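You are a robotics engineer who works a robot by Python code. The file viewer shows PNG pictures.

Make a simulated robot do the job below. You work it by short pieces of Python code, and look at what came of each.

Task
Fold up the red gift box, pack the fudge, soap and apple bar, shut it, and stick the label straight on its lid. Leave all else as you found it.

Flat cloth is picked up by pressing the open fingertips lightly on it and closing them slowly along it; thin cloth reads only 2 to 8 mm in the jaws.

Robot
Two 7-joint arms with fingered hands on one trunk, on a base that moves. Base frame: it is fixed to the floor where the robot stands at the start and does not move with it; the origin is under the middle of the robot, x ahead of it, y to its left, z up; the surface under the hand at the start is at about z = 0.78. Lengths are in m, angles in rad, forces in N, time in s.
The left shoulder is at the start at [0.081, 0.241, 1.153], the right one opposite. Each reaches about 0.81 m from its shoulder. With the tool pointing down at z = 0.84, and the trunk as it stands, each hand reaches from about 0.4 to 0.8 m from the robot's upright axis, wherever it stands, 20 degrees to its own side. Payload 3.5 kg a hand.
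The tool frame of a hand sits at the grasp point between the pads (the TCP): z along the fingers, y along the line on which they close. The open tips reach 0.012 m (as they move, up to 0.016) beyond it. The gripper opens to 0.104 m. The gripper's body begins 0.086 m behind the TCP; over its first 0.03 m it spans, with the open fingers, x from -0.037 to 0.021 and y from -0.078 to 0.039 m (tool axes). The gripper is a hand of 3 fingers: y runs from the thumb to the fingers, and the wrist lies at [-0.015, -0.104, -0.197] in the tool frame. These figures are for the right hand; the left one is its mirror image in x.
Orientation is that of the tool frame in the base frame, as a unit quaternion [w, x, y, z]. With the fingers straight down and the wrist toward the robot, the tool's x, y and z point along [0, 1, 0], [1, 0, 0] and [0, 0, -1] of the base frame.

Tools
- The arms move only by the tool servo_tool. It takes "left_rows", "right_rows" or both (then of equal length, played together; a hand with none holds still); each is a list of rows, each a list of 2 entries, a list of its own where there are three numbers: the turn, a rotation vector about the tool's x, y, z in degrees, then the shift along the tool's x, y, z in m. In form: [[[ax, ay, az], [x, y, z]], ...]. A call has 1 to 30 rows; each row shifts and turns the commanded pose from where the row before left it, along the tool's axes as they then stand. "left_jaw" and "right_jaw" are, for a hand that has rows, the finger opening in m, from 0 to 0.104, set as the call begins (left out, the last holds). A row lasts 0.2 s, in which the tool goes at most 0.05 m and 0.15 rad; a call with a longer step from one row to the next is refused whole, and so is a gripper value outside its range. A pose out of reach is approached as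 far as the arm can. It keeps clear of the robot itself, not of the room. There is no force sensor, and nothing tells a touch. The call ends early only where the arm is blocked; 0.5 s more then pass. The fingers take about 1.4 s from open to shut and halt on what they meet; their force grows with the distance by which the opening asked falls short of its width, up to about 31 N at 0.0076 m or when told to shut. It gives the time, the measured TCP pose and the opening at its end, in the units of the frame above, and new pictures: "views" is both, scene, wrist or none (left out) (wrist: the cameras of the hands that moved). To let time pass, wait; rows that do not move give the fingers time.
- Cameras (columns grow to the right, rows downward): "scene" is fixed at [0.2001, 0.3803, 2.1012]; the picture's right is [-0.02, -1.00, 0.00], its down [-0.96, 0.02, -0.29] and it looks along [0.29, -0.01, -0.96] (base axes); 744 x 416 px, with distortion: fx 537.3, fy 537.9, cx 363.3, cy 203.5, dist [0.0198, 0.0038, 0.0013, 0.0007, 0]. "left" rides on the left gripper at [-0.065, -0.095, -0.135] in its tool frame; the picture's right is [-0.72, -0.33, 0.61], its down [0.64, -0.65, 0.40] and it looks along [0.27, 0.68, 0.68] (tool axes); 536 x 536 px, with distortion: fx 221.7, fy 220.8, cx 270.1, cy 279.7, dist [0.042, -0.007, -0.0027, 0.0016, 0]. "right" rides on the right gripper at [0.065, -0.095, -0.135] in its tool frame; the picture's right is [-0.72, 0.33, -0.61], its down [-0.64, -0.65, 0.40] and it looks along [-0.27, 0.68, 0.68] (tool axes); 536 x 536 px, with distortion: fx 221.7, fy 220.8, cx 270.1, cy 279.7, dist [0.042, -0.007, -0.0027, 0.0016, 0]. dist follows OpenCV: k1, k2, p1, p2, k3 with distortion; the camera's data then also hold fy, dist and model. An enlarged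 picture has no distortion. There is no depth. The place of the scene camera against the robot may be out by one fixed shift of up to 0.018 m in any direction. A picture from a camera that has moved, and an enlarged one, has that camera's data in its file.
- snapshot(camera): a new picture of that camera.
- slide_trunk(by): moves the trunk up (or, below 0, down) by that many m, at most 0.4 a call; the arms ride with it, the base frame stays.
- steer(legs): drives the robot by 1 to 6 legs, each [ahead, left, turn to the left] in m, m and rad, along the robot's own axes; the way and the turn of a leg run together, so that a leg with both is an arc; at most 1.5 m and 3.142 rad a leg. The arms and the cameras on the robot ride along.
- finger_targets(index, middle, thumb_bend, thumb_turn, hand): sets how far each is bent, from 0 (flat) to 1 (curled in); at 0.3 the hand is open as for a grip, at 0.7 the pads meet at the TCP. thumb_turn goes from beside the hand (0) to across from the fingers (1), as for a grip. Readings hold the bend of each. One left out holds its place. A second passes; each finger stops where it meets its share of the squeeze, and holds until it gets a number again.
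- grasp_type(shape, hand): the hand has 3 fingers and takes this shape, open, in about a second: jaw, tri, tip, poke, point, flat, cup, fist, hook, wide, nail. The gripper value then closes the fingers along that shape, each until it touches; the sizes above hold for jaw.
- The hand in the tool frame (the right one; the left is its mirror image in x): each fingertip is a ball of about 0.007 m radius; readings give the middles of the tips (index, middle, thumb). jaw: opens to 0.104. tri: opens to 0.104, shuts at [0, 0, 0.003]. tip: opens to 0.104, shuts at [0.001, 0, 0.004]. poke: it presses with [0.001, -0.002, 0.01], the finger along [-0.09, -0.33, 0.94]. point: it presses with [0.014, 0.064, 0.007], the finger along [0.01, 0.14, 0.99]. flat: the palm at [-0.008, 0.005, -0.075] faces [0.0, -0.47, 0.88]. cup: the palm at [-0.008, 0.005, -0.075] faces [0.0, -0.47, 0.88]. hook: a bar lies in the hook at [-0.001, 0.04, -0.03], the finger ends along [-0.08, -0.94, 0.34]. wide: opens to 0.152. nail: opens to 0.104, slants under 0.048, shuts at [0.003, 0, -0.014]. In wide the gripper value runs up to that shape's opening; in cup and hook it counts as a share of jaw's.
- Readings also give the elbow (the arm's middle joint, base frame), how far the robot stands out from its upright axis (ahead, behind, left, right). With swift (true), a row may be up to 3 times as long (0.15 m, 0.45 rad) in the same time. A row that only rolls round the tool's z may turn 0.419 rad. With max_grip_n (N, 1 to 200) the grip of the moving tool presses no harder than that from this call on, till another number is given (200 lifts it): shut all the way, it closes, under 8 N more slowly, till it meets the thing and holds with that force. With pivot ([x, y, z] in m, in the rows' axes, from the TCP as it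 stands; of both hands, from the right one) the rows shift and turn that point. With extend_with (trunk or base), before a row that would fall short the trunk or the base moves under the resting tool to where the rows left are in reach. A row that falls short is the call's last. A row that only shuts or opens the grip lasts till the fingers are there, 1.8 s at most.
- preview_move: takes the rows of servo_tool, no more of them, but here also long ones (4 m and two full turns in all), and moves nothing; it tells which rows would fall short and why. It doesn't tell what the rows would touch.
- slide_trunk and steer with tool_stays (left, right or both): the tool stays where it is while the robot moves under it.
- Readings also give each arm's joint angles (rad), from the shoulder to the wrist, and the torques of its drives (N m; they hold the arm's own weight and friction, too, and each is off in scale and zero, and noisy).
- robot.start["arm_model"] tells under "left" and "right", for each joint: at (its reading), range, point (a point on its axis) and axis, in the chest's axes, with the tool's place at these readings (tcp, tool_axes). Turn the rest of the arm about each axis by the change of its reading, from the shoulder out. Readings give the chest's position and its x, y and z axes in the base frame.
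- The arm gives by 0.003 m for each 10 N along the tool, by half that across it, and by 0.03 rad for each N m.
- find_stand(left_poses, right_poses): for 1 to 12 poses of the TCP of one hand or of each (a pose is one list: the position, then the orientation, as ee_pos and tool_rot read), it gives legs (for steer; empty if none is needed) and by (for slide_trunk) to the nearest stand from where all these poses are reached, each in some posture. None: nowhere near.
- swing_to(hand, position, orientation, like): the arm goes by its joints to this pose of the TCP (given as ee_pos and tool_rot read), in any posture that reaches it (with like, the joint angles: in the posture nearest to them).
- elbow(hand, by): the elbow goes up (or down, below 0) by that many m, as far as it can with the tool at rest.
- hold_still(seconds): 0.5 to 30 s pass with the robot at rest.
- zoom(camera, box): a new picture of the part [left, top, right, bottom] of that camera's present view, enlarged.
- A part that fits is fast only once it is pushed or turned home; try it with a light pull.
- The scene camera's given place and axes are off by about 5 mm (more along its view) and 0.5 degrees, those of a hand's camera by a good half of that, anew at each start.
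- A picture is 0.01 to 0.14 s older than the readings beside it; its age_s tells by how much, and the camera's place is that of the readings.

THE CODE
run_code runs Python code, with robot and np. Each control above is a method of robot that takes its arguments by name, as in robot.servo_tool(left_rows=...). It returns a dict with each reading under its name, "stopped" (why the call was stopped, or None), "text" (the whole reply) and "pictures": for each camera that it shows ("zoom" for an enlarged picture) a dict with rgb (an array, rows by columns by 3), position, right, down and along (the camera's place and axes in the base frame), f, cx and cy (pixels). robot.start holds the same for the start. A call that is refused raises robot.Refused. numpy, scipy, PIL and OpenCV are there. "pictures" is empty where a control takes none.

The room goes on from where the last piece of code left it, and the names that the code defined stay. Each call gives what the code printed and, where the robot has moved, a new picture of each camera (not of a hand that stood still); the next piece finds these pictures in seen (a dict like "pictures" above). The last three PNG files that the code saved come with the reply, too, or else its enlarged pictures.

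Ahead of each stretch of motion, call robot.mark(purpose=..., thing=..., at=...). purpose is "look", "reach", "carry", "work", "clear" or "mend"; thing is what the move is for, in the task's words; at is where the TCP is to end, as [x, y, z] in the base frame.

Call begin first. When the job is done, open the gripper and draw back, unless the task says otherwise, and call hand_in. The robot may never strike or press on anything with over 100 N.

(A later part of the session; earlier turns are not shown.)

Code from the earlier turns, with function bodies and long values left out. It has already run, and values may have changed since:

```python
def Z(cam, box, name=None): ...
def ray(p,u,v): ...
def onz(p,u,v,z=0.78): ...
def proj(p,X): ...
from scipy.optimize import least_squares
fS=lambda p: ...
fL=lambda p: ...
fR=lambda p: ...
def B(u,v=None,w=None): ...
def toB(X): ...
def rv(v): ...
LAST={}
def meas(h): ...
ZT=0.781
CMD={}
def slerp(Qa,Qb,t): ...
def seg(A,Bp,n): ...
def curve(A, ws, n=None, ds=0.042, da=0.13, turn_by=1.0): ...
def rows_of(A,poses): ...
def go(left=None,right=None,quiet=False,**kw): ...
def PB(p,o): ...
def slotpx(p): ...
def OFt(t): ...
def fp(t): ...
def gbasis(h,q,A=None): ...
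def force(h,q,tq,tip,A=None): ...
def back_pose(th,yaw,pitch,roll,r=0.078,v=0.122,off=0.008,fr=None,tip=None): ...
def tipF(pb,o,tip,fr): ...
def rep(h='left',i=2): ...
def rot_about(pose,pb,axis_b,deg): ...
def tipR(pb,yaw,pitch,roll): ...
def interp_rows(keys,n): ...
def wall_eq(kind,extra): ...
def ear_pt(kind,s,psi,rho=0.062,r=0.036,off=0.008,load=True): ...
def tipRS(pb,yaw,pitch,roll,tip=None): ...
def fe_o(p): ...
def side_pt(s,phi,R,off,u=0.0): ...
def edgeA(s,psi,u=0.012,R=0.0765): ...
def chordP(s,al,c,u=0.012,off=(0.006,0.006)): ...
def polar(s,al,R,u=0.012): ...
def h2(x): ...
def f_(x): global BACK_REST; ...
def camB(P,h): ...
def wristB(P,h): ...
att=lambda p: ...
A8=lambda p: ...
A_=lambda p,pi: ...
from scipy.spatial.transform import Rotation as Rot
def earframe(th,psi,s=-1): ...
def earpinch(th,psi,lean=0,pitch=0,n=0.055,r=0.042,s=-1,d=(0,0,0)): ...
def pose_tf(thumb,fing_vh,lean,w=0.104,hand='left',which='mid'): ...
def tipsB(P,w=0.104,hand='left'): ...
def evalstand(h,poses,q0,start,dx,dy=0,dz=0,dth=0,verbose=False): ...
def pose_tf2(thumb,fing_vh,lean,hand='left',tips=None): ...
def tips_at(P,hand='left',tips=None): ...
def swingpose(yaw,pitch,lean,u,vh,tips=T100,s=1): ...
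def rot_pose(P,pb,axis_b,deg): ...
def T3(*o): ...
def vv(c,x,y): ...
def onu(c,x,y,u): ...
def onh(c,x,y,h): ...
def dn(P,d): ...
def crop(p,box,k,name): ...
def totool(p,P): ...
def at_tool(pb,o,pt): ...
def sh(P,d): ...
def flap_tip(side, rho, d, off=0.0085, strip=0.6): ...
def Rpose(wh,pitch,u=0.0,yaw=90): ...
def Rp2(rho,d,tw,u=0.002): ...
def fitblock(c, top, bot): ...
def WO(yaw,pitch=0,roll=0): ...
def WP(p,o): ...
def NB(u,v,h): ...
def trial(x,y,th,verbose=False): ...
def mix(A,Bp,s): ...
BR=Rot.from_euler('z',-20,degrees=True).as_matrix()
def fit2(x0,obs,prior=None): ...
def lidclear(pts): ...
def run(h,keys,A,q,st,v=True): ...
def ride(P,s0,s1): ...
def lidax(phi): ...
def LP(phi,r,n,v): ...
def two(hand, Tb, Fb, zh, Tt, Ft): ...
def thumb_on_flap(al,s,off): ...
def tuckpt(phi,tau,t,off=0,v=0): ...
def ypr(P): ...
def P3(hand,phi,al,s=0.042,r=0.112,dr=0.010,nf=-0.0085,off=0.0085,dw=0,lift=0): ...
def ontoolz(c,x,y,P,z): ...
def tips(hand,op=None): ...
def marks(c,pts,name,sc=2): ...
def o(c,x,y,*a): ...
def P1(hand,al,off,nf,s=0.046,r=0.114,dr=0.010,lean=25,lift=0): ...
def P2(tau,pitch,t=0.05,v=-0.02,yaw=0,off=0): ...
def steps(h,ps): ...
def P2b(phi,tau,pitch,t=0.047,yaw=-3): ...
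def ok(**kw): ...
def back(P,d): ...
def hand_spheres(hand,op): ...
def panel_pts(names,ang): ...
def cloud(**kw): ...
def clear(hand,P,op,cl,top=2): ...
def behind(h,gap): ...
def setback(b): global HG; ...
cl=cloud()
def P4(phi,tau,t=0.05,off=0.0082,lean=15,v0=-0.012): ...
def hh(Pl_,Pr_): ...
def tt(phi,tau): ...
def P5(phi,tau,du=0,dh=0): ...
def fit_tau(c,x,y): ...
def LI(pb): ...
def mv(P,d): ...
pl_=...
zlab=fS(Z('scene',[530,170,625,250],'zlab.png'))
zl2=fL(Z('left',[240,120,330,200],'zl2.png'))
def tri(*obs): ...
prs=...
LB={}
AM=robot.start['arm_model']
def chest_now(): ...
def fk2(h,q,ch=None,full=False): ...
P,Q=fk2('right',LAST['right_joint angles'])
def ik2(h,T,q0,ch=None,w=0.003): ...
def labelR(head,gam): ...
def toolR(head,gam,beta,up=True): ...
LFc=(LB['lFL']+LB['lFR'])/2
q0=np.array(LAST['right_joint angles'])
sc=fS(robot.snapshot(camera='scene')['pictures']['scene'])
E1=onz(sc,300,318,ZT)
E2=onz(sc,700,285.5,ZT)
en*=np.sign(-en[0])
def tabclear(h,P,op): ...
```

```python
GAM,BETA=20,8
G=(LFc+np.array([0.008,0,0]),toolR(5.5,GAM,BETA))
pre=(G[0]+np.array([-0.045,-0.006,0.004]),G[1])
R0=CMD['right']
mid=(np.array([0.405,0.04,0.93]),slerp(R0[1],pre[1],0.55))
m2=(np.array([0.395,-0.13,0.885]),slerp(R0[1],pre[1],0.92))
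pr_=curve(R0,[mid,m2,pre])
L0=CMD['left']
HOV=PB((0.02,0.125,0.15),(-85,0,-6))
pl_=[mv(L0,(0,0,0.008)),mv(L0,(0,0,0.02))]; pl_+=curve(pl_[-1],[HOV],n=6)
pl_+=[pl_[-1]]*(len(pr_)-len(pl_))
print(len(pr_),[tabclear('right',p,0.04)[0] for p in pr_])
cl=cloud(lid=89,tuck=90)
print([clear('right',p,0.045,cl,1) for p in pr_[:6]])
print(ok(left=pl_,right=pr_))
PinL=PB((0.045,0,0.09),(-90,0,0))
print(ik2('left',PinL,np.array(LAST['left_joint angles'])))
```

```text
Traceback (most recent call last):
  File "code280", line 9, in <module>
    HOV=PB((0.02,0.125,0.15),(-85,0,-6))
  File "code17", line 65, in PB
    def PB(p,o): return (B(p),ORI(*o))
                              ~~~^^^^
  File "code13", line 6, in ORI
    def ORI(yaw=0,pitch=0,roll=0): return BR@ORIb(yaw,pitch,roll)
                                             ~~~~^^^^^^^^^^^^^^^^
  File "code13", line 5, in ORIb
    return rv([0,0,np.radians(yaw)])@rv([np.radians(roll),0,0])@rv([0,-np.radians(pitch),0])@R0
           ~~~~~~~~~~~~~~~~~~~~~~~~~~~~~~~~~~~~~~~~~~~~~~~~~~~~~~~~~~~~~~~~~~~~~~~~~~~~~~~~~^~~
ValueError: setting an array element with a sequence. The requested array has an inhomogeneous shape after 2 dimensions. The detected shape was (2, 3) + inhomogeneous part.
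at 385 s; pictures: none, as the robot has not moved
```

```python
R0=np.array([[0,1,0],[1,0,0],[0,0,-1.]]).T
print(ypr(CMD['left']),ypr(CMD['right']))
Rs=CMD['right'];Ls=CMD['left']
pr_=curve(Rs,[mid,m2,pre])
HOV=PB((0.02,0.125,0.15),(-85,0,-6))
pl_=[mv(Ls,(0,0,0.008)),mv(Ls,(0,0,0.02))]; pl_+=curve(pl_[-1],[HOV],n=6)
pl_+=[pl_[-1]]*(len(pr_)-len(pl_))
print(len(pr_),[tabclear('right',p,0.04)[0] for p in pr_])
cl=cloud(lid=89,tuck=90)
print([clear('right',p,0.045,cl,1) for p in pr_[:6]])
print(ok(left=pl_,right=pr_))
PinL=PB((0.045,0,0.09),(-90,0,0))
print(ik2('left',PinL,np.array(LAST['left_joint angles'])))
```

```text
[-57.   8. -17.] [ 98.  -2. -15.]
13 [(0.14, 't0'), (0.1372, 't0'), (0.1343, 't0'), (0.1314, 't0'), (0.1284, 't0'), (0.1255, 't0'), (0.1227, 't0'), (0.1173, 't0'), (0.1077, 't0'), (0.0953, 't0'), (0.0813, 't0'), (0.0658, 't1'), (0.0448, 't1')]
[[(0.0632, 't0', 'front')], [(0.0595, 't0', 'sideR')], [(0.0652, 't0', 'sideR')], [(0.0697, 'i0', 'sideR')], [(0.0826, 'i0', 'sideR')], [(0.1052, 'i0', 'sideR')]]
True
(array([ 1.2679,  0.2459, -1.0477,  1.2279,  1.4099, -1.2499, -0.7109]), np.float64(1.543550390306904e-05))
at 385 s; pictures: scene
```

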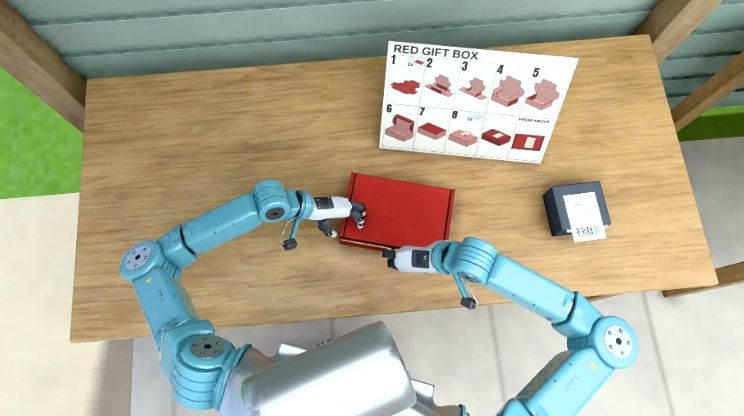

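```python
robot.mark(purpose='reach',thing='label',at=list(map(float,pre[0])))
go(left=pl_,right=pr_,left_jaw=0.036,right_jaw=0.036)
zz=fS(Z('scene',[340,160,440,260],'zz.png'))
zr=fR(Z('right',[170,200,370,400],'zr.png'))
zlab=fS(Z('scene',[530,175,635,275],'zlab.png'))
```

```text
left B [0.0172 0.1263 0.1499] err [-0.0028  0.0013 -0.0001] rot 0.1 grip 0.0354 jaw q [1.265, 0.611, -0.93, 1.539, 1.611, -1.414, -0.59] tq [12.76, 1.43, 5.02, 1.53, 0.44, 0.31, 0.03]
right B [-0.0185 -0.4657  0.0803] err [-0.0017  0.0028  0.0004] rot 0.3 grip 0.0369 jaw q [0.328, 0.574, 0.422, 0.908, 2.421, -1.272, -1.866] tq [6.44, 9.77, 2.55, 5.21, 0.81, -0.25, 0.07]
at 390 s; pictures: scene, right, left, zz.png, zr.png, zlab.png
```

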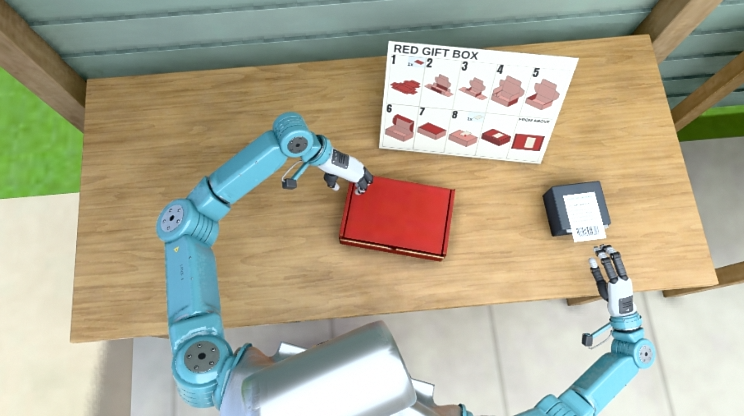

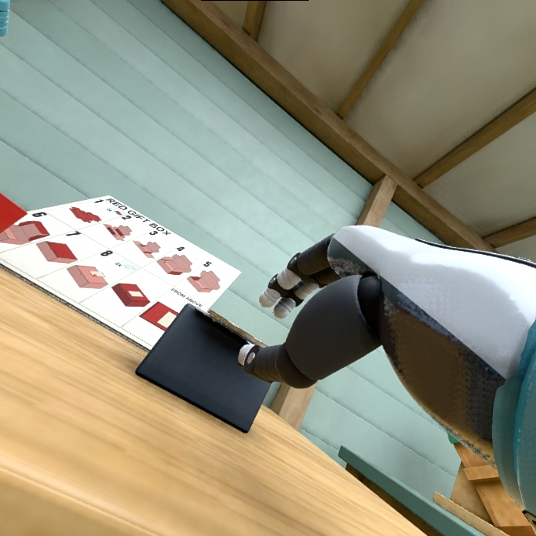

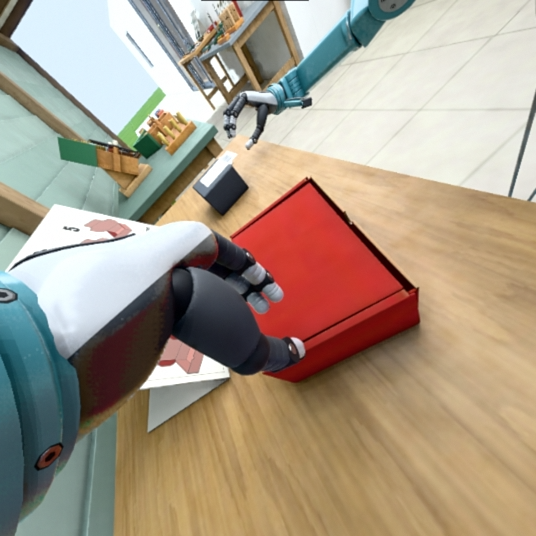

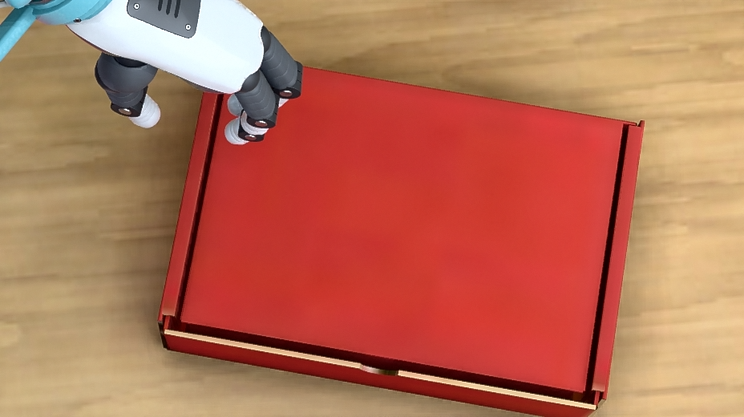

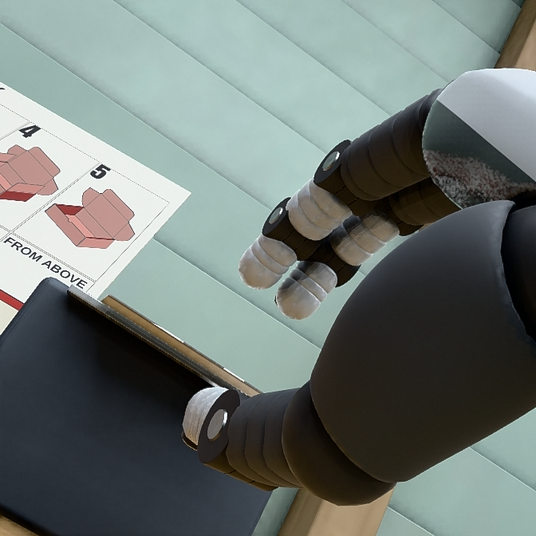

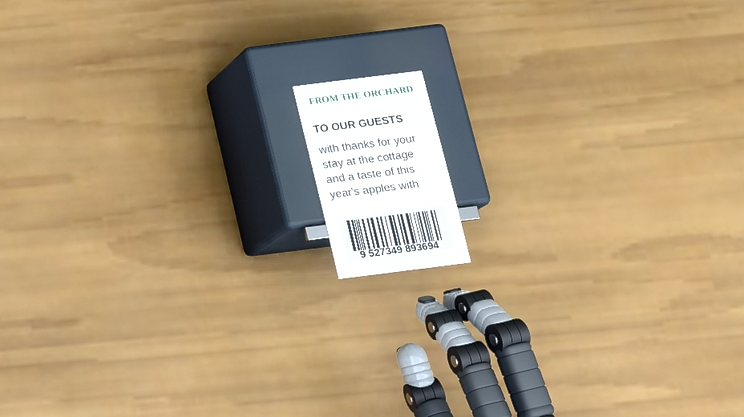

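```python
zr2=fR(Z('right',[185,295,275,365],'zr2.png'))
zl3=fL(Z('left',[185,85,285,205],'zl3.png'))
X,r=tri((zr,107,297),(zlab,338,278));print(X,r,LB['lFL'])
P,Q=meas('right')
tp=[P+Q@np.array(t) for t in LAST['right_fingertips']]
print(np.round(tp,4),proj(zlab,np.array(tp)).round(1),proj(zl3,np.array(tp)).round(1))
print(LAST['right_elbow'])
for gam in (22,26,30):
    Pp=(B(-0.05,0,0.08+0.104*np.sin(np.radians(gam))),toolR(-11.8,gam,BETA))
    up=(G[0]+[-0.04,0,0.06],G[1])
    print(gam,robot.preview_move(right_rows=rows_of(CMD['right'],[G,up,mv(Pp,(0,0,0.03)),Pp]))['text'][:400])
```

```text
[ 0.4557 -0.1268  0.8524] [0.4, 0.4] [ 0.456  -0.126   0.8565]
[[ 0.432  -0.1596  0.8831]
 [ 0.4362 -0.1755  0.8824]
 [ 0.4148 -0.1677  0.8361]] [[423.8 306.5]
 [451.  298.6]
 [408.5 353.1]] [[257.2 221. ]
 [244.5 223.6]
 [324.5 269. ]]
[0.0685, -0.0033, 0.9122]
22 right hand would fall short: row 3, 4 (row 3: the arm would meet the robot's body; short by 0.098 m and 0.052 rad; another posture of the arm reaches the last pose; with extend_with the robot looks for a place from which the rows are in reach)
right fingertips at the last pose, as now bent (base frame): [[0.499, 0.302, 0.922], [0.498, 0.285, 0.921], [0.478, 0.3, 0.875]]
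26 every row is in reach
right fingertips at the last pose, as now bent (base frame): [[0.501, 0.301, 0.928], [0.5, 0.284, 0.927], [0.477, 0.3, 0.882]]
30 every row is in reach
right fingertips at the last pose, as now bent (base frame): [[0.502, 0.301, 0.933], [0.501, 0.284, 0.932], [0.475, 0.3, 0.889]]
at 390 s; pictures: scene, zr2.png, zl3.png
```

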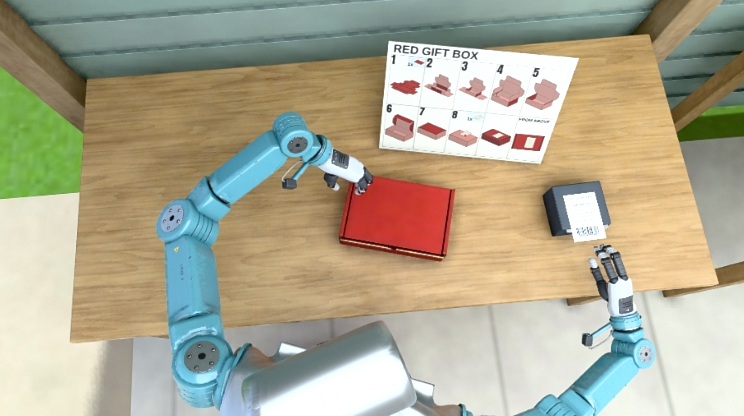

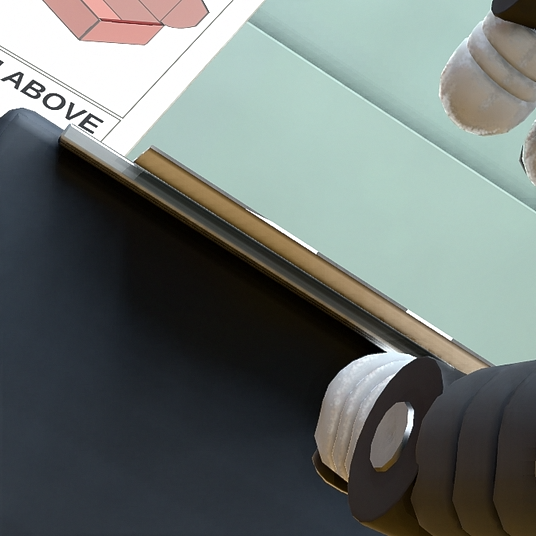

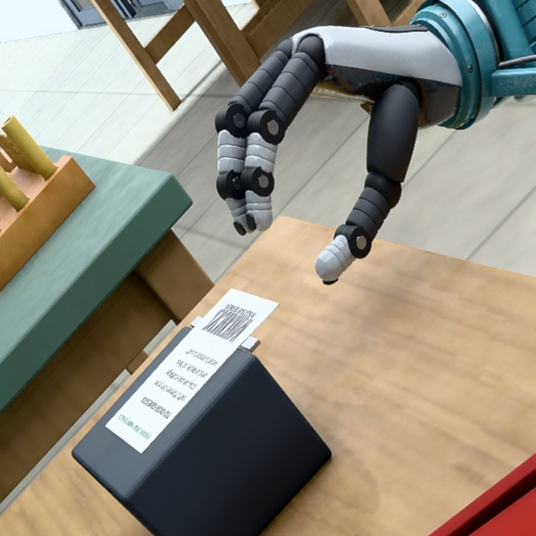

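```python
print(tri((zr2,152,149),(zlab,338,278),(zl3,279,303)))
print(tri((zlab,338,278),(zl3,279,303)),tri((zlab,470,262),(zl3,232,289)))
print(tri((zlab,293,86),(zl3,141,453)),tri((zlab,422,71),(zl3,106,426)))
print('bar',tri((zr2,69,127),(zlab,307,239),(zl3,259,343)))
print(proj(zr,np.array(tp)).round(1))
```

```text
(array([ 0.4548, -0.1268,  0.8541]), [1.2, 0.6, 1.4])
(array([ 0.4547, -0.1256,  0.8559]), [0.4, 0.4]) (array([ 0.462 , -0.2018,  0.8549]), [0.4, 0.4])
(array([ 0.5684, -0.1154,  0.8562]), [0.1, 0.1]) (array([ 0.5756, -0.1915,  0.8555]), [0.1, 0.1])
bar (array([ 0.4784, -0.1124,  0.8529]), [0.3, 0.2, 0.3])
[[254.9 259.2]
 [290.9 289.8]
 [212.2 406.6]]
at 390 s; pictures: none, as the robot has not moved
```

```python
LFc=np.array([0.4584,-0.1638,0.8548]); dl=np.array([np.cos(np.radians(5.2)),np.sin(np.radians(5.2)),0])
QG=toolR(5.2,GAM,BETA); CT=np.array([-0.001,0,0.0035])
errR=meas('right')[0]-CMD['right'][0]
G=(LFc+0.012*dl+[0,0,0.002]-QG@CT-errR*np.array([0.5,0.7,0]),QG)
pr_=seg(CMD['right'],G,3)
assert ok(right=pr_)
robot.mark(purpose='reach',thing='label',at=list(map(float,G[0])))
go(right=pr_)
go(right=[G],right_jaw=0.0,max_grip_n=12)
P,Q=meas('right');print(P+Q@CT,LAST['right_fingertips'])
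zl3=fL(Z('left',[185,105,285,205],'zl3.png'))
zr=fR(Z('right',[170,240,330,400],'zr.png'))
zlab=fS(Z('scene',[530,175,635,275],'zlab.png'))
```

```text
right B [ 0.0256 -0.4516  0.0764] err [-0.0005  0.0028 -0.0006] rot 0.2 grip 0.0369 jaw q [0.48, 0.541, 0.363, 0.78, 2.365, -1.257, -1.915] tq [8.06, 8.4, 2.06, 5.33, 0.79, -0.27, 0.08]
right B [ 0.0252 -0.452   0.0769] err [-0.0008  0.0024 -0.0001] rot 0.4 grip 0.0001 jaw q [0.482, 0.541, 0.365, 0.778, 2.365, -1.258, -1.915] tq [8.38, 8.23, 1.32, 4.21, 0.42, -0.1, -0.03]
[ 0.4706 -0.1623  0.8567] [[0.0064, 0.0038, 0.0038], [-0.0111, 0.005, 0.0046], [-0.0003, -0.0092, 0.0027]]
at 393 s; pictures: scene, right, zl3.png, zr.png, zlab.png
```

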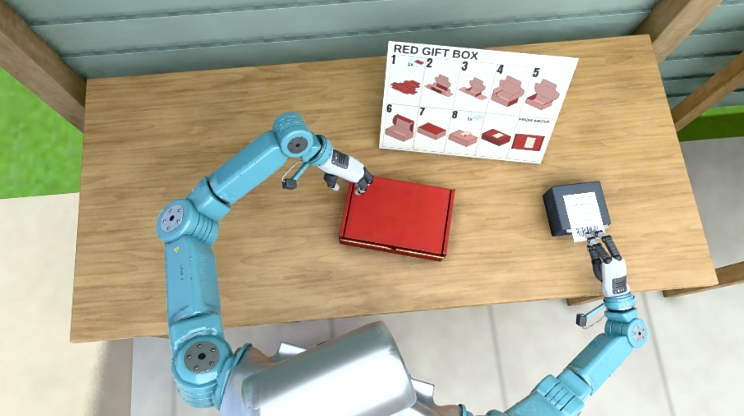

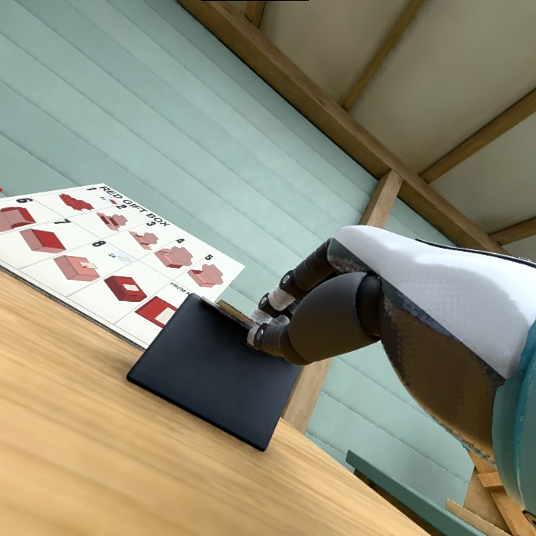

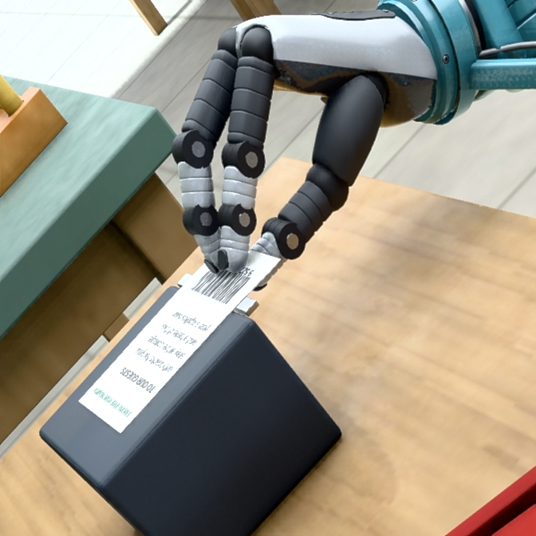

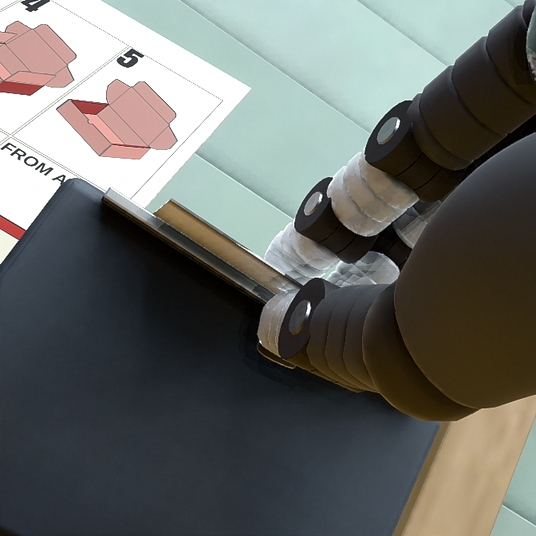

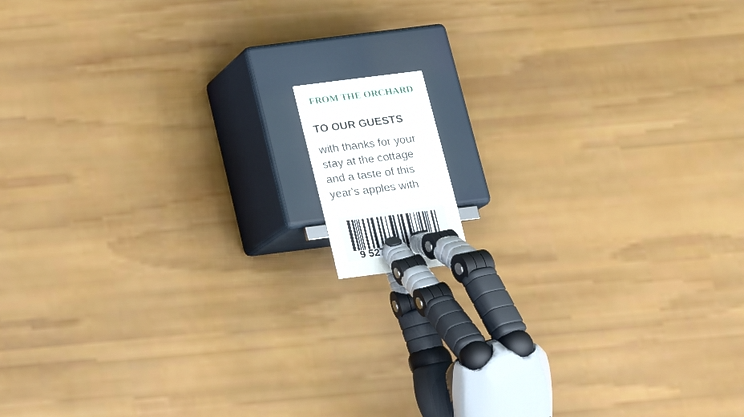

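```python
pr_=[(G[0]-a*dl+[0,0,b],QG) for a,b in [(0.001,0.003),(0.003,0.008),(0.006,0.014),(0.010,0.021)]]
assert ok(right=pr_)
robot.mark(purpose='carry',thing='label',at=list(map(float,pr_[-1][0])))
go(right=pr_)
P,Q=meas('right');print(P+Q@CT,LAST['right_fingertips'])
zl3=fL(Z('left',[185,105,285,205],'zl3.png'))
zr=fR(Z('right',[170,240,330,400],'zr.png'))
zlab=fS(Z('scene',[530,175,635,275],'zlab.png'))
```

```text
right B [ 0.0141 -0.4552  0.0971] err [-0.0024  0.0021 -0.0009] rot 0.1 grip 0.0001 jaw q [0.398, 0.552, 0.396, 0.942, 2.368, -1.194, -1.827] tq [8.34, 9.06, 2.3, 4.9, 0.8, -0.37, 0.01]
[ 0.459  -0.1632  0.8769] [[0.0063, 0.003, 0.0042], [-0.0117, 0.0044, 0.0036], [0.0014, -0.0071, 0.002]]
at 394 s; pictures: scene, right, zl3.png, zr.png, zlab.png
```

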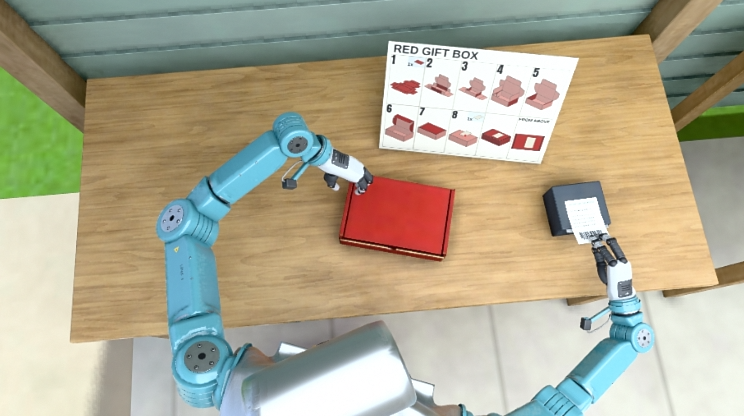

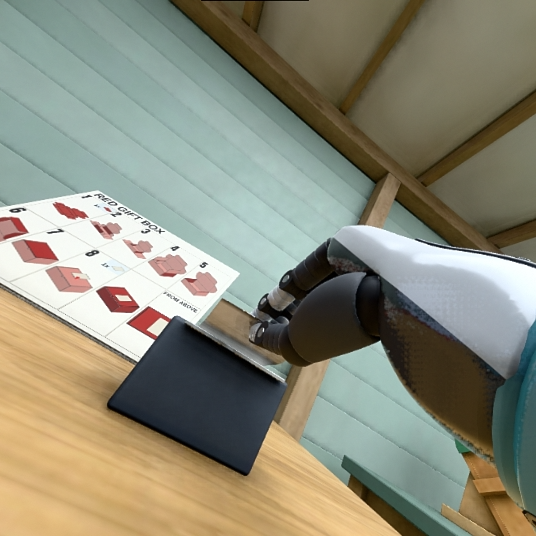

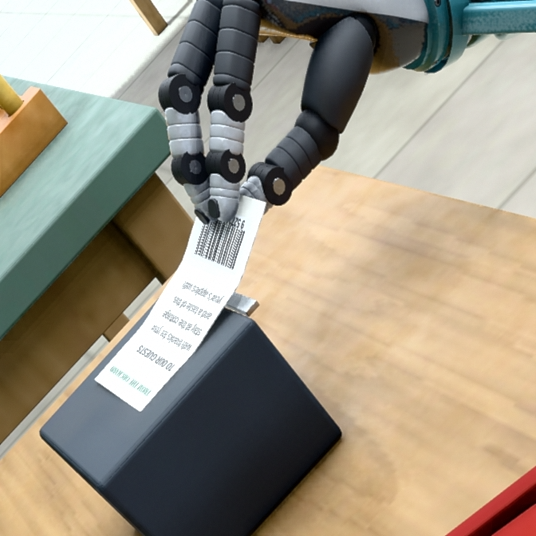

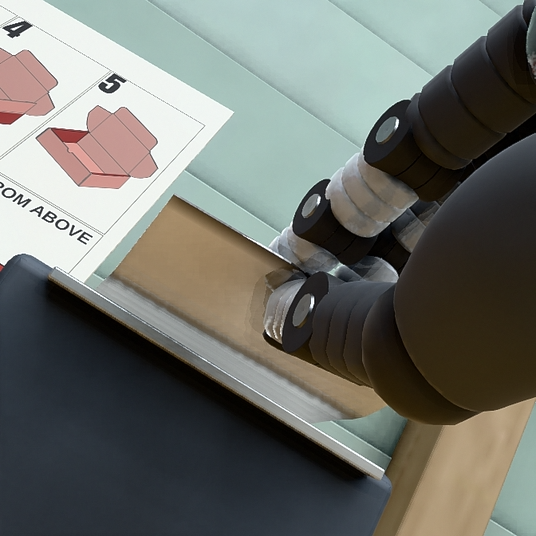

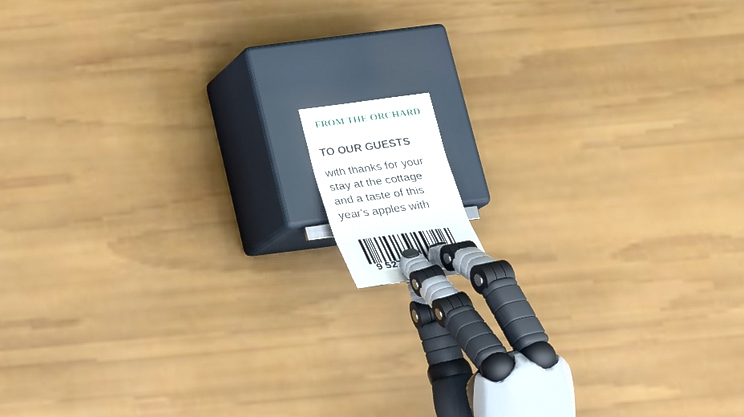

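```python
Rs=CMD['right']
V1=(B(-0.035,-0.19,0.175),toolR(-8,24,BETA))
w1=(Rs[0]+[-0.012,0.004,0.04],Rs[1]); w2=(Rs[0]+[-0.015,0.06,0.075],slerp(Rs[1],V1[1],0.25))
pr_=curve(Rs,[w1,w2,V1],ds=0.035)
assert ok(right=pr_)
robot.mark(purpose='carry',thing='label',at=list(map(float,V1[0])))
go(right=pr_)
P,Q=meas('right');print(toB(P+Q@CT),LAST['right_fingertips'],LAST['right_elbow'])
zl3=fL(Z('left',[210,80,350,220],'zl3.png'))
zr=fR(Z('right',[120,220,340,440],'zr.png'))
zlab=fS(Z('scene',[440,185,530,275],'zlab.png'))
```

```text
right B [-0.0363 -0.1892  0.1752] err [-0.0013  0.0008  0.0002] rot 0.1 grip 0.0001 jaw q [-0.113, 0.571, -0.229, 2.278, 2.016, 0.262, -1.548] tq [3.8, 3.6, 2.99, 5.35, -0.14, -0.15, 0.08]
[-0.0329 -0.1895  0.1737] [[0.006, 0.0019, 0.0043], [-0.0111, 0.0019, 0.0039], [-0.0002, -0.008, 0.0019]] [-0.0334, 0.0425, 0.9014]
at 397 s; pictures: scene, right, zl3.png, zr.png, zlab.png
```

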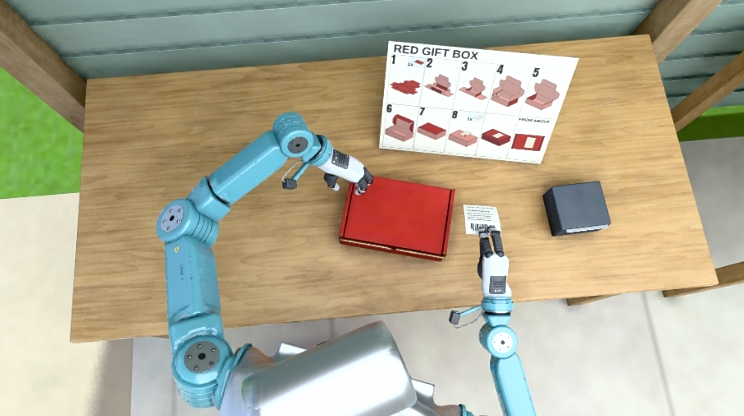

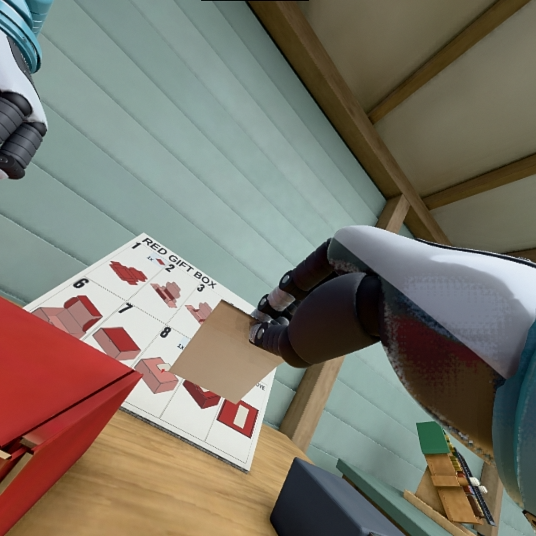

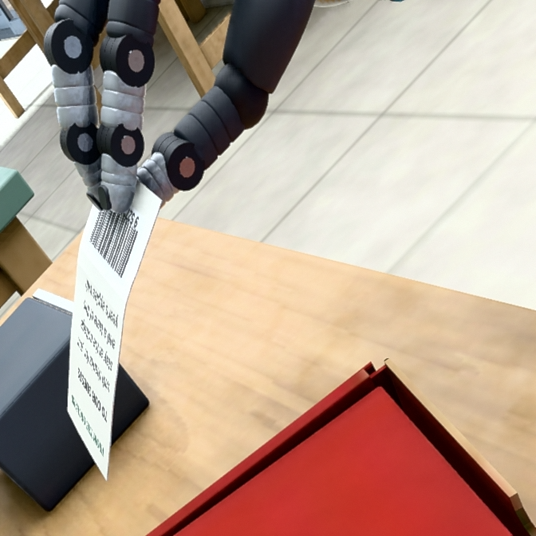

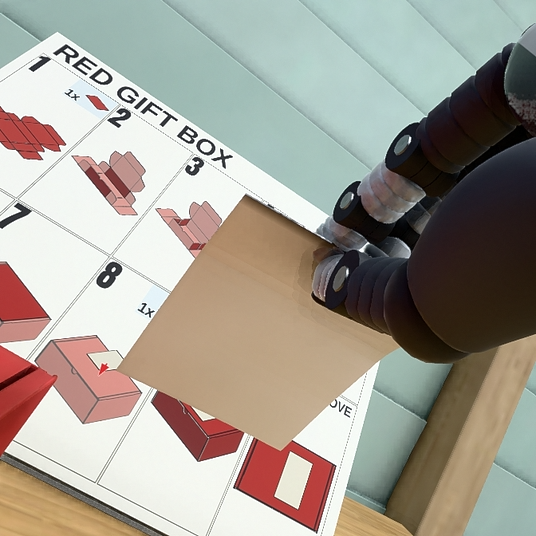

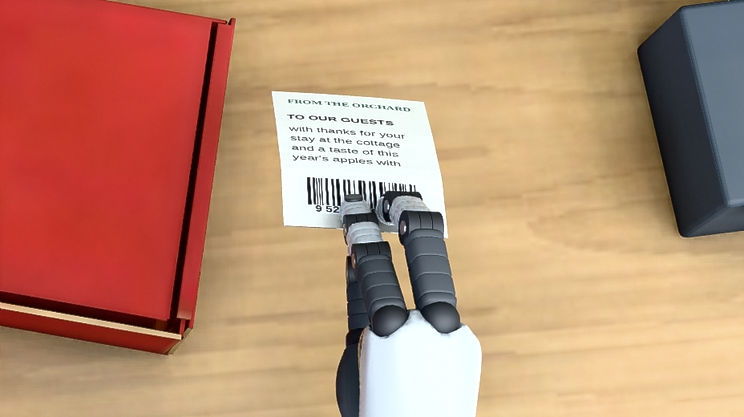

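```python
FLc,r1=tri((zlab,272,91),(zl3,106,479),(zr,116,371)); FRc,r2=tri((zlab,424,101),(zl3,67,410),(zr,281,450)); NLc,r3=tri((zlab,284,225),(zl3,161,200),(zr,245,195))
print(toB(FLc),r1,toB(FRc),r2,toB(NLc),r3)
FL2=tri((zlab,272,91),(zl3,106,479))[0];FR2=tri((zlab,424,101),(zl3,67,410))[0]
FL3=tri((zlab,272,91),(zr,116,371))[0];FR3=tri((zlab,424,101),(zr,281,450))[0]
for a,b in((FLc,FRc),(FL2,FR2),(FL3,FR3)):
    d=toB(a)-toB(b);print(toB((a+b)/2).round(4),d.round(4),'yaw',np.degrees(np.arctan2(-d[0],d[1])).round(2),'roll',np.degrees(np.arctan2(d[2],d[1])).round(2))
print('kink',toB(tri((zlab,281,170),(zl3,128,298))[0]))
za=fS(Z('scene',[335,170,400,255],'za.png'));zb=fS(Z('scene',[400,180,465,265],'zb.png'))
zs=Z('scene',[505,120,555,160],'zs.png')
```

```text
[ 0.0409 -0.1485  0.101 ] [0.1, 1.1, 1.2] [ 0.048 -0.224  0.105] [0.2, 0.9, 1.0] [-0.0466 -0.1524  0.1727] [0.1, 1.2, 1.3]
[ 0.0444 -0.1862  0.103 ] [-0.0071  0.0755 -0.004 ] yaw 5.36 roll -3.04
[ 0.0443 -0.1861  0.1041] [-0.0071  0.0756 -0.0037] yaw 5.33 roll -2.82
[ 0.0449 -0.1861  0.102 ] [-0.0072  0.0757 -0.0041] yaw 5.44 roll -3.13
kink [-0.0154 -0.1501  0.1558]
at 397 s; pictures: za.png, zb.png, zs.png
```

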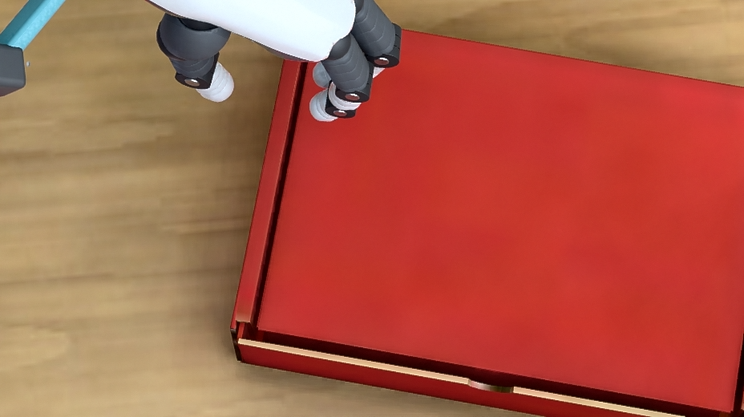

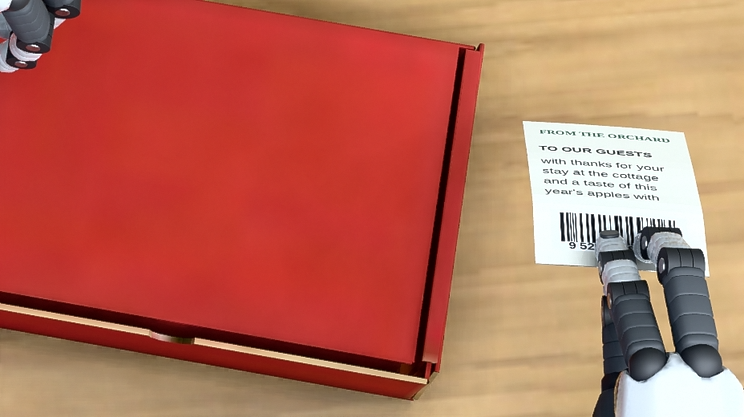

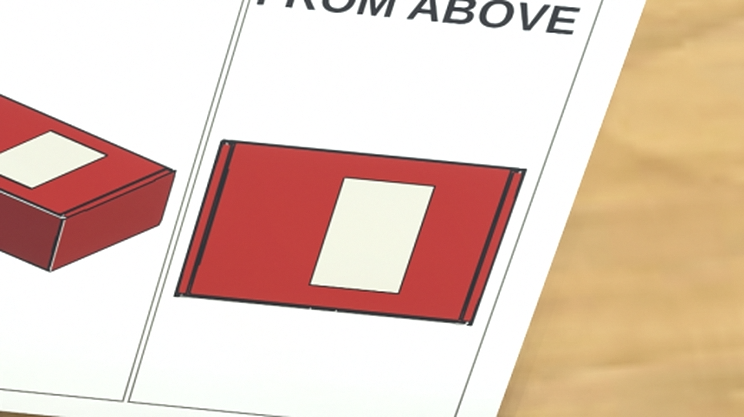

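```python
import cv2
zs=Z('scene',[510,130,548,155],'zs.png')
zs2=Z('right',[205,395,265,445],'zs2.png')
Hm=cv2.getPerspectiveTransform(np.float32([(222,140),(525,169),(471,324),(175,296)]),np.float32([(0.0835,0.127),(0.0835,-0.127),(-0.0835,-0.127),(-0.0835,0.127)]))
c=cv2.perspectiveTransform(np.float32([[(344,178),(434,186),(398,293),(310,285)]]),Hm)[0];print(c.round(4),c.mean(0))
pts=[toB(onz(za,256,329,ZT+0.0787)),toB(onz(zb,415,363,ZT+0.0787)),toB(onz(zb,460,45,ZT+0.0787)),toB(onz(za,405,28,ZT+0.0787))]
print(np.round(pts,4))
for i,j in((0,1),(3,2)): d=pts[i]-pts[j];print('yaw',np.degrees(np.arctan2(-d[0],d[1])))
d=pts[2]-pts[1];print('yaw side',np.degrees(np.arctan2(d[1],d[0])))
```

```text
[[ 0.0566  0.018 ]
 [ 0.0572 -0.0576]
 [-0.0579 -0.0575]
 [-0.0582  0.0176]] [-0.0006 -0.0199]
[[-0.0809  0.1149  0.0787]
 [-0.08   -0.1162  0.0787]
 [ 0.0815 -0.1161  0.0787]
 [ 0.0826  0.0709  0.0787]]
yaw 0.22478837428327214
yaw -0.3490963821979489
yaw side 0.007320130481857681
at 397 s; pictures: zs.png, zs2.png
```

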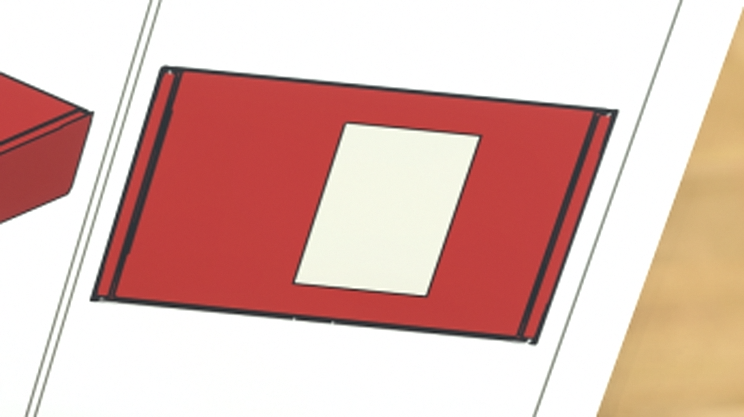

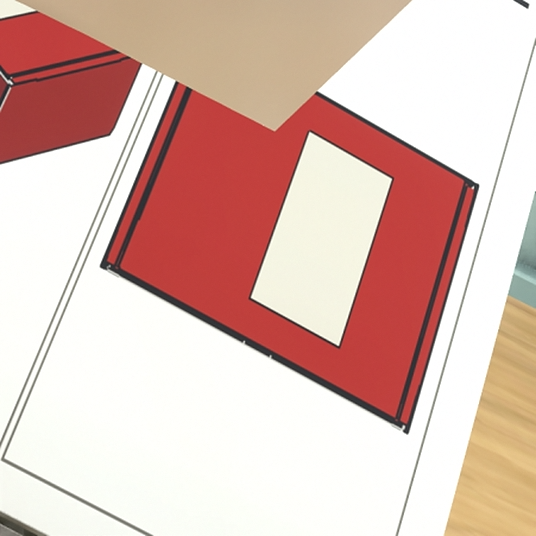

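```python
P,Q=meas('right'); errR=P-CMD['right'][0]; dQ=Q@CMD['right'][1].T
dvec=FLc-FRc; dvec/=np.linalg.norm(dvec); tv=BR[:,1]
ax=np.cross(dvec,tv); Rfix=rv(ax/np.linalg.norm(ax)*np.arcsin(np.linalg.norm(ax)))
Fm=(FLc+FRc)/2
Qh=Rfix@CMD['right'][1]
off=Rfix@(Fm-P)            # far edge middle from the TCP
print('off',off@BR)
HL=0.0787; VT=-0.02; UF=0.0575
H1=(B(UF,VT,HL+0.010)-off-errR,Qh)
def lay(du,dh,dg):
    Qn=rv(BR[:,1]*np.radians(dg))@Qh
    return (B(UF+du,VT,HL+dh)+BR[:,1]*((Qh@CT-off)@BR[:,1])-Qn@CT-errR,Qn)
print('pinch at hover',toB(H1[0]+errR+Qh@CT))
laying=[lay(-0.0775,0.069,0),lay(-0.086,0.059,1),lay(-0.092,0.049,2.5),lay(-0.096,0.038,4),lay(-0.0985,0.027,6)]
Rs=CMD['right']
pr_=curve(Rs,[(0.5*(Rs[0]+H1[0])+[0,0,0.008],slerp(Rs[1],Qh,0.6)),H1],n=6)
print(ok(right=pr_+laying))
print([clear('right',p,0.012,cl,2) for p in laying[-2:]])
print(robot.preview_move(right_rows=rows_of(CMD['right'],pr_+laying+[mv(laying[-1],(-0.02,0,0)),mv(laying[-1],(-0.03,-0.05,0.03))]))['text'][:300])
```

```text
off [ 0.0808 -0.0008 -0.0721]
pinch at hover [-0.02   -0.0197  0.1593]
True
[[(0.0185, 't0', 'lid'), (0.019, 't1', 'lid')], [(0.0078, 't0', 'lid'), (0.0089, 't1', 'lid')]]
every row is in reach
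right fingertips at the last pose, as now bent (base frame): [[0.454, 0.239, 0.919], [0.453, 0.222, 0.917], [0.447, 0.235, 0.91]]
at 397 s; pictures: scene
```

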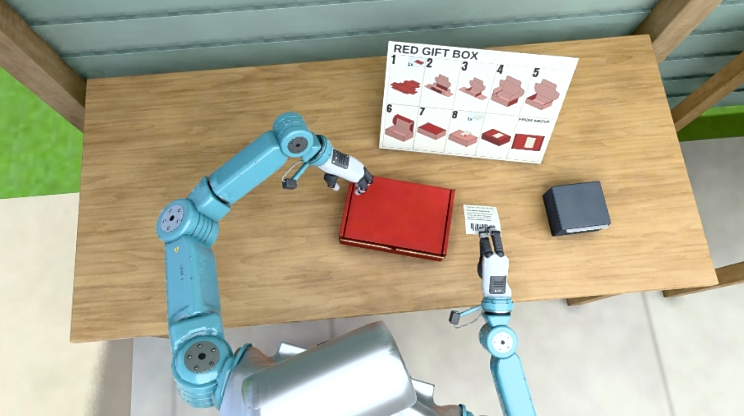

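```python
robot.mark(purpose='carry',thing='label',at=list(map(float,H1[0])))
go(right=pr_)
P,Q=meas('right');print(toB(P+Q@CT),LAST['right_fingertips'],LAST['right_elbow'])
zl3=fL(Z('left',[230,160,370,300],'zl3.png'))
zr=fR(Z('right',[120,220,340,440],'zr.png'))
zlab=fS(Z('scene',[365,180,445,250],'zlab.png'))
```

```text
right B [-0.0229 -0.0172  0.1605] err [-0.0009  0.0028 -0.0001] rot 0.3 grip 0.0001 jaw q [0.134, 0.183, -0.796, 2.073, 1.73, 0.667, -1.714] tq [4.15, -2.78, 0.77, 5.72, -0.58, -0.18, 0.09]
[-0.0197 -0.0177  0.159 ] [[0.006, 0.0019, 0.0043], [-0.0111, 0.0019, 0.0039], [-0.0002, -0.008, 0.0019]] [0.0582, 0.1416, 0.8538]
at 399 s; pictures: scene, right, zl3.png, zr.png, zlab.png
```

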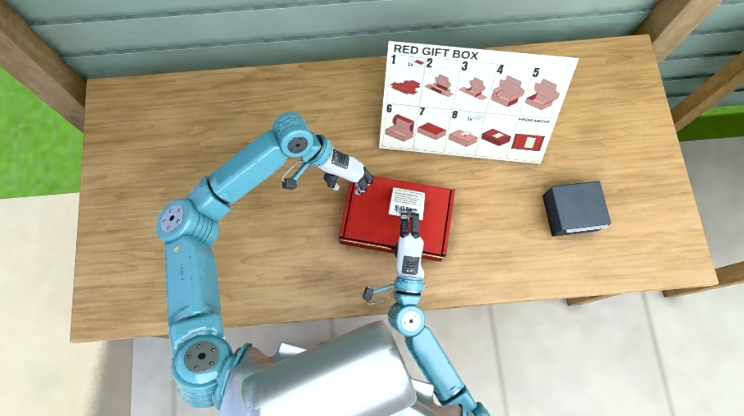

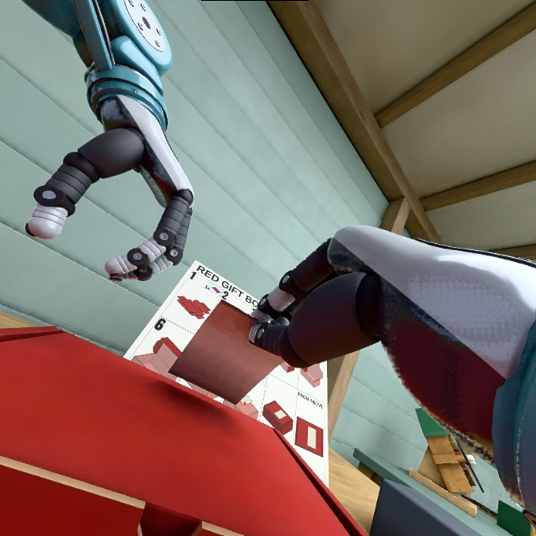

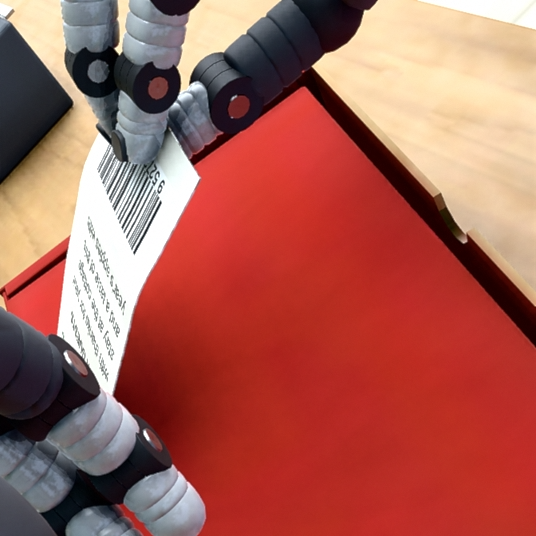

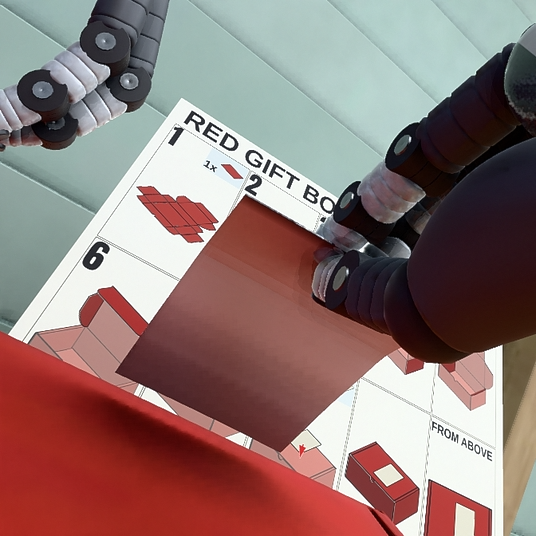

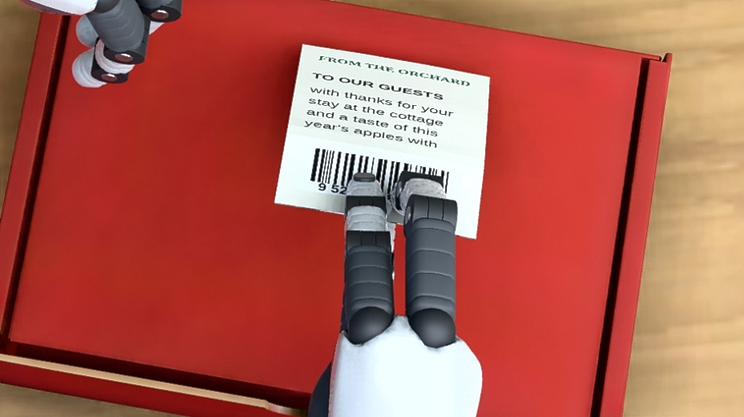

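```python
a,r1=tri((zlab,302,44),(zr,115,372)); b,r2=tri((zlab,490,77),(zr,281,452))
d=toB(a)-toB(b);yw=np.degrees(np.arctan2(-d[0],d[1]));fm=toB((a+b)/2)
print(fm.round(4),d.round(4),'yaw',yw,'roll',np.degrees(np.arctan2(d[2],d[1])),r1,r2)
assert abs(yw)<1.2 and abs(fm[0]-UF)<0.004 and abs(fm[1]-VT)<0.005
cor=np.array([UF-fm[0],VT-fm[1],0]);print(cor)
laying2=[mv(p,cor) for p in laying]
laying2=[seg(CMD['right'],laying2[0],2)[0]]+laying2
assert ok(right=laying2)
robot.mark(purpose='carry',thing='label',at=list(map(float,laying2[-1][0])))
go(right=laying2)
P,Q=meas('right');print(toB(P+Q@CT))
zl3=fL(Z('left',[230,190,370,330],'zl3.png'))
zr=fR(Z('right',[120,220,340,440],'zr.png'))
zlab=fS(Z('scene',[365,180,445,250],'zlab.png'))
```

```text
[ 0.0583 -0.0182  0.087 ] [ 0.0004  0.0766 -0.    ] yaw -0.3222094911981161 roll -0.03031950725836812 [0.3, 0.3] [0.3, 0.3]
[-0.0008 -0.0018  0.    ]
right B [-0.0427 -0.0197  0.1067] err [ 0.0009  0.0021 -0.0006] rot 0.2 grip 0.0001 jaw q [0.073, 0.234, -0.829, 2.04, 1.721, 0.71, -1.646] tq [3.33, -1.91, 0.73, 6.07, -0.47, -0.19, 0.0]
[-0.0396 -0.0202  0.1049]
at 401 s; pictures: scene, right, zl3.png, zr.png, zlab.png
```

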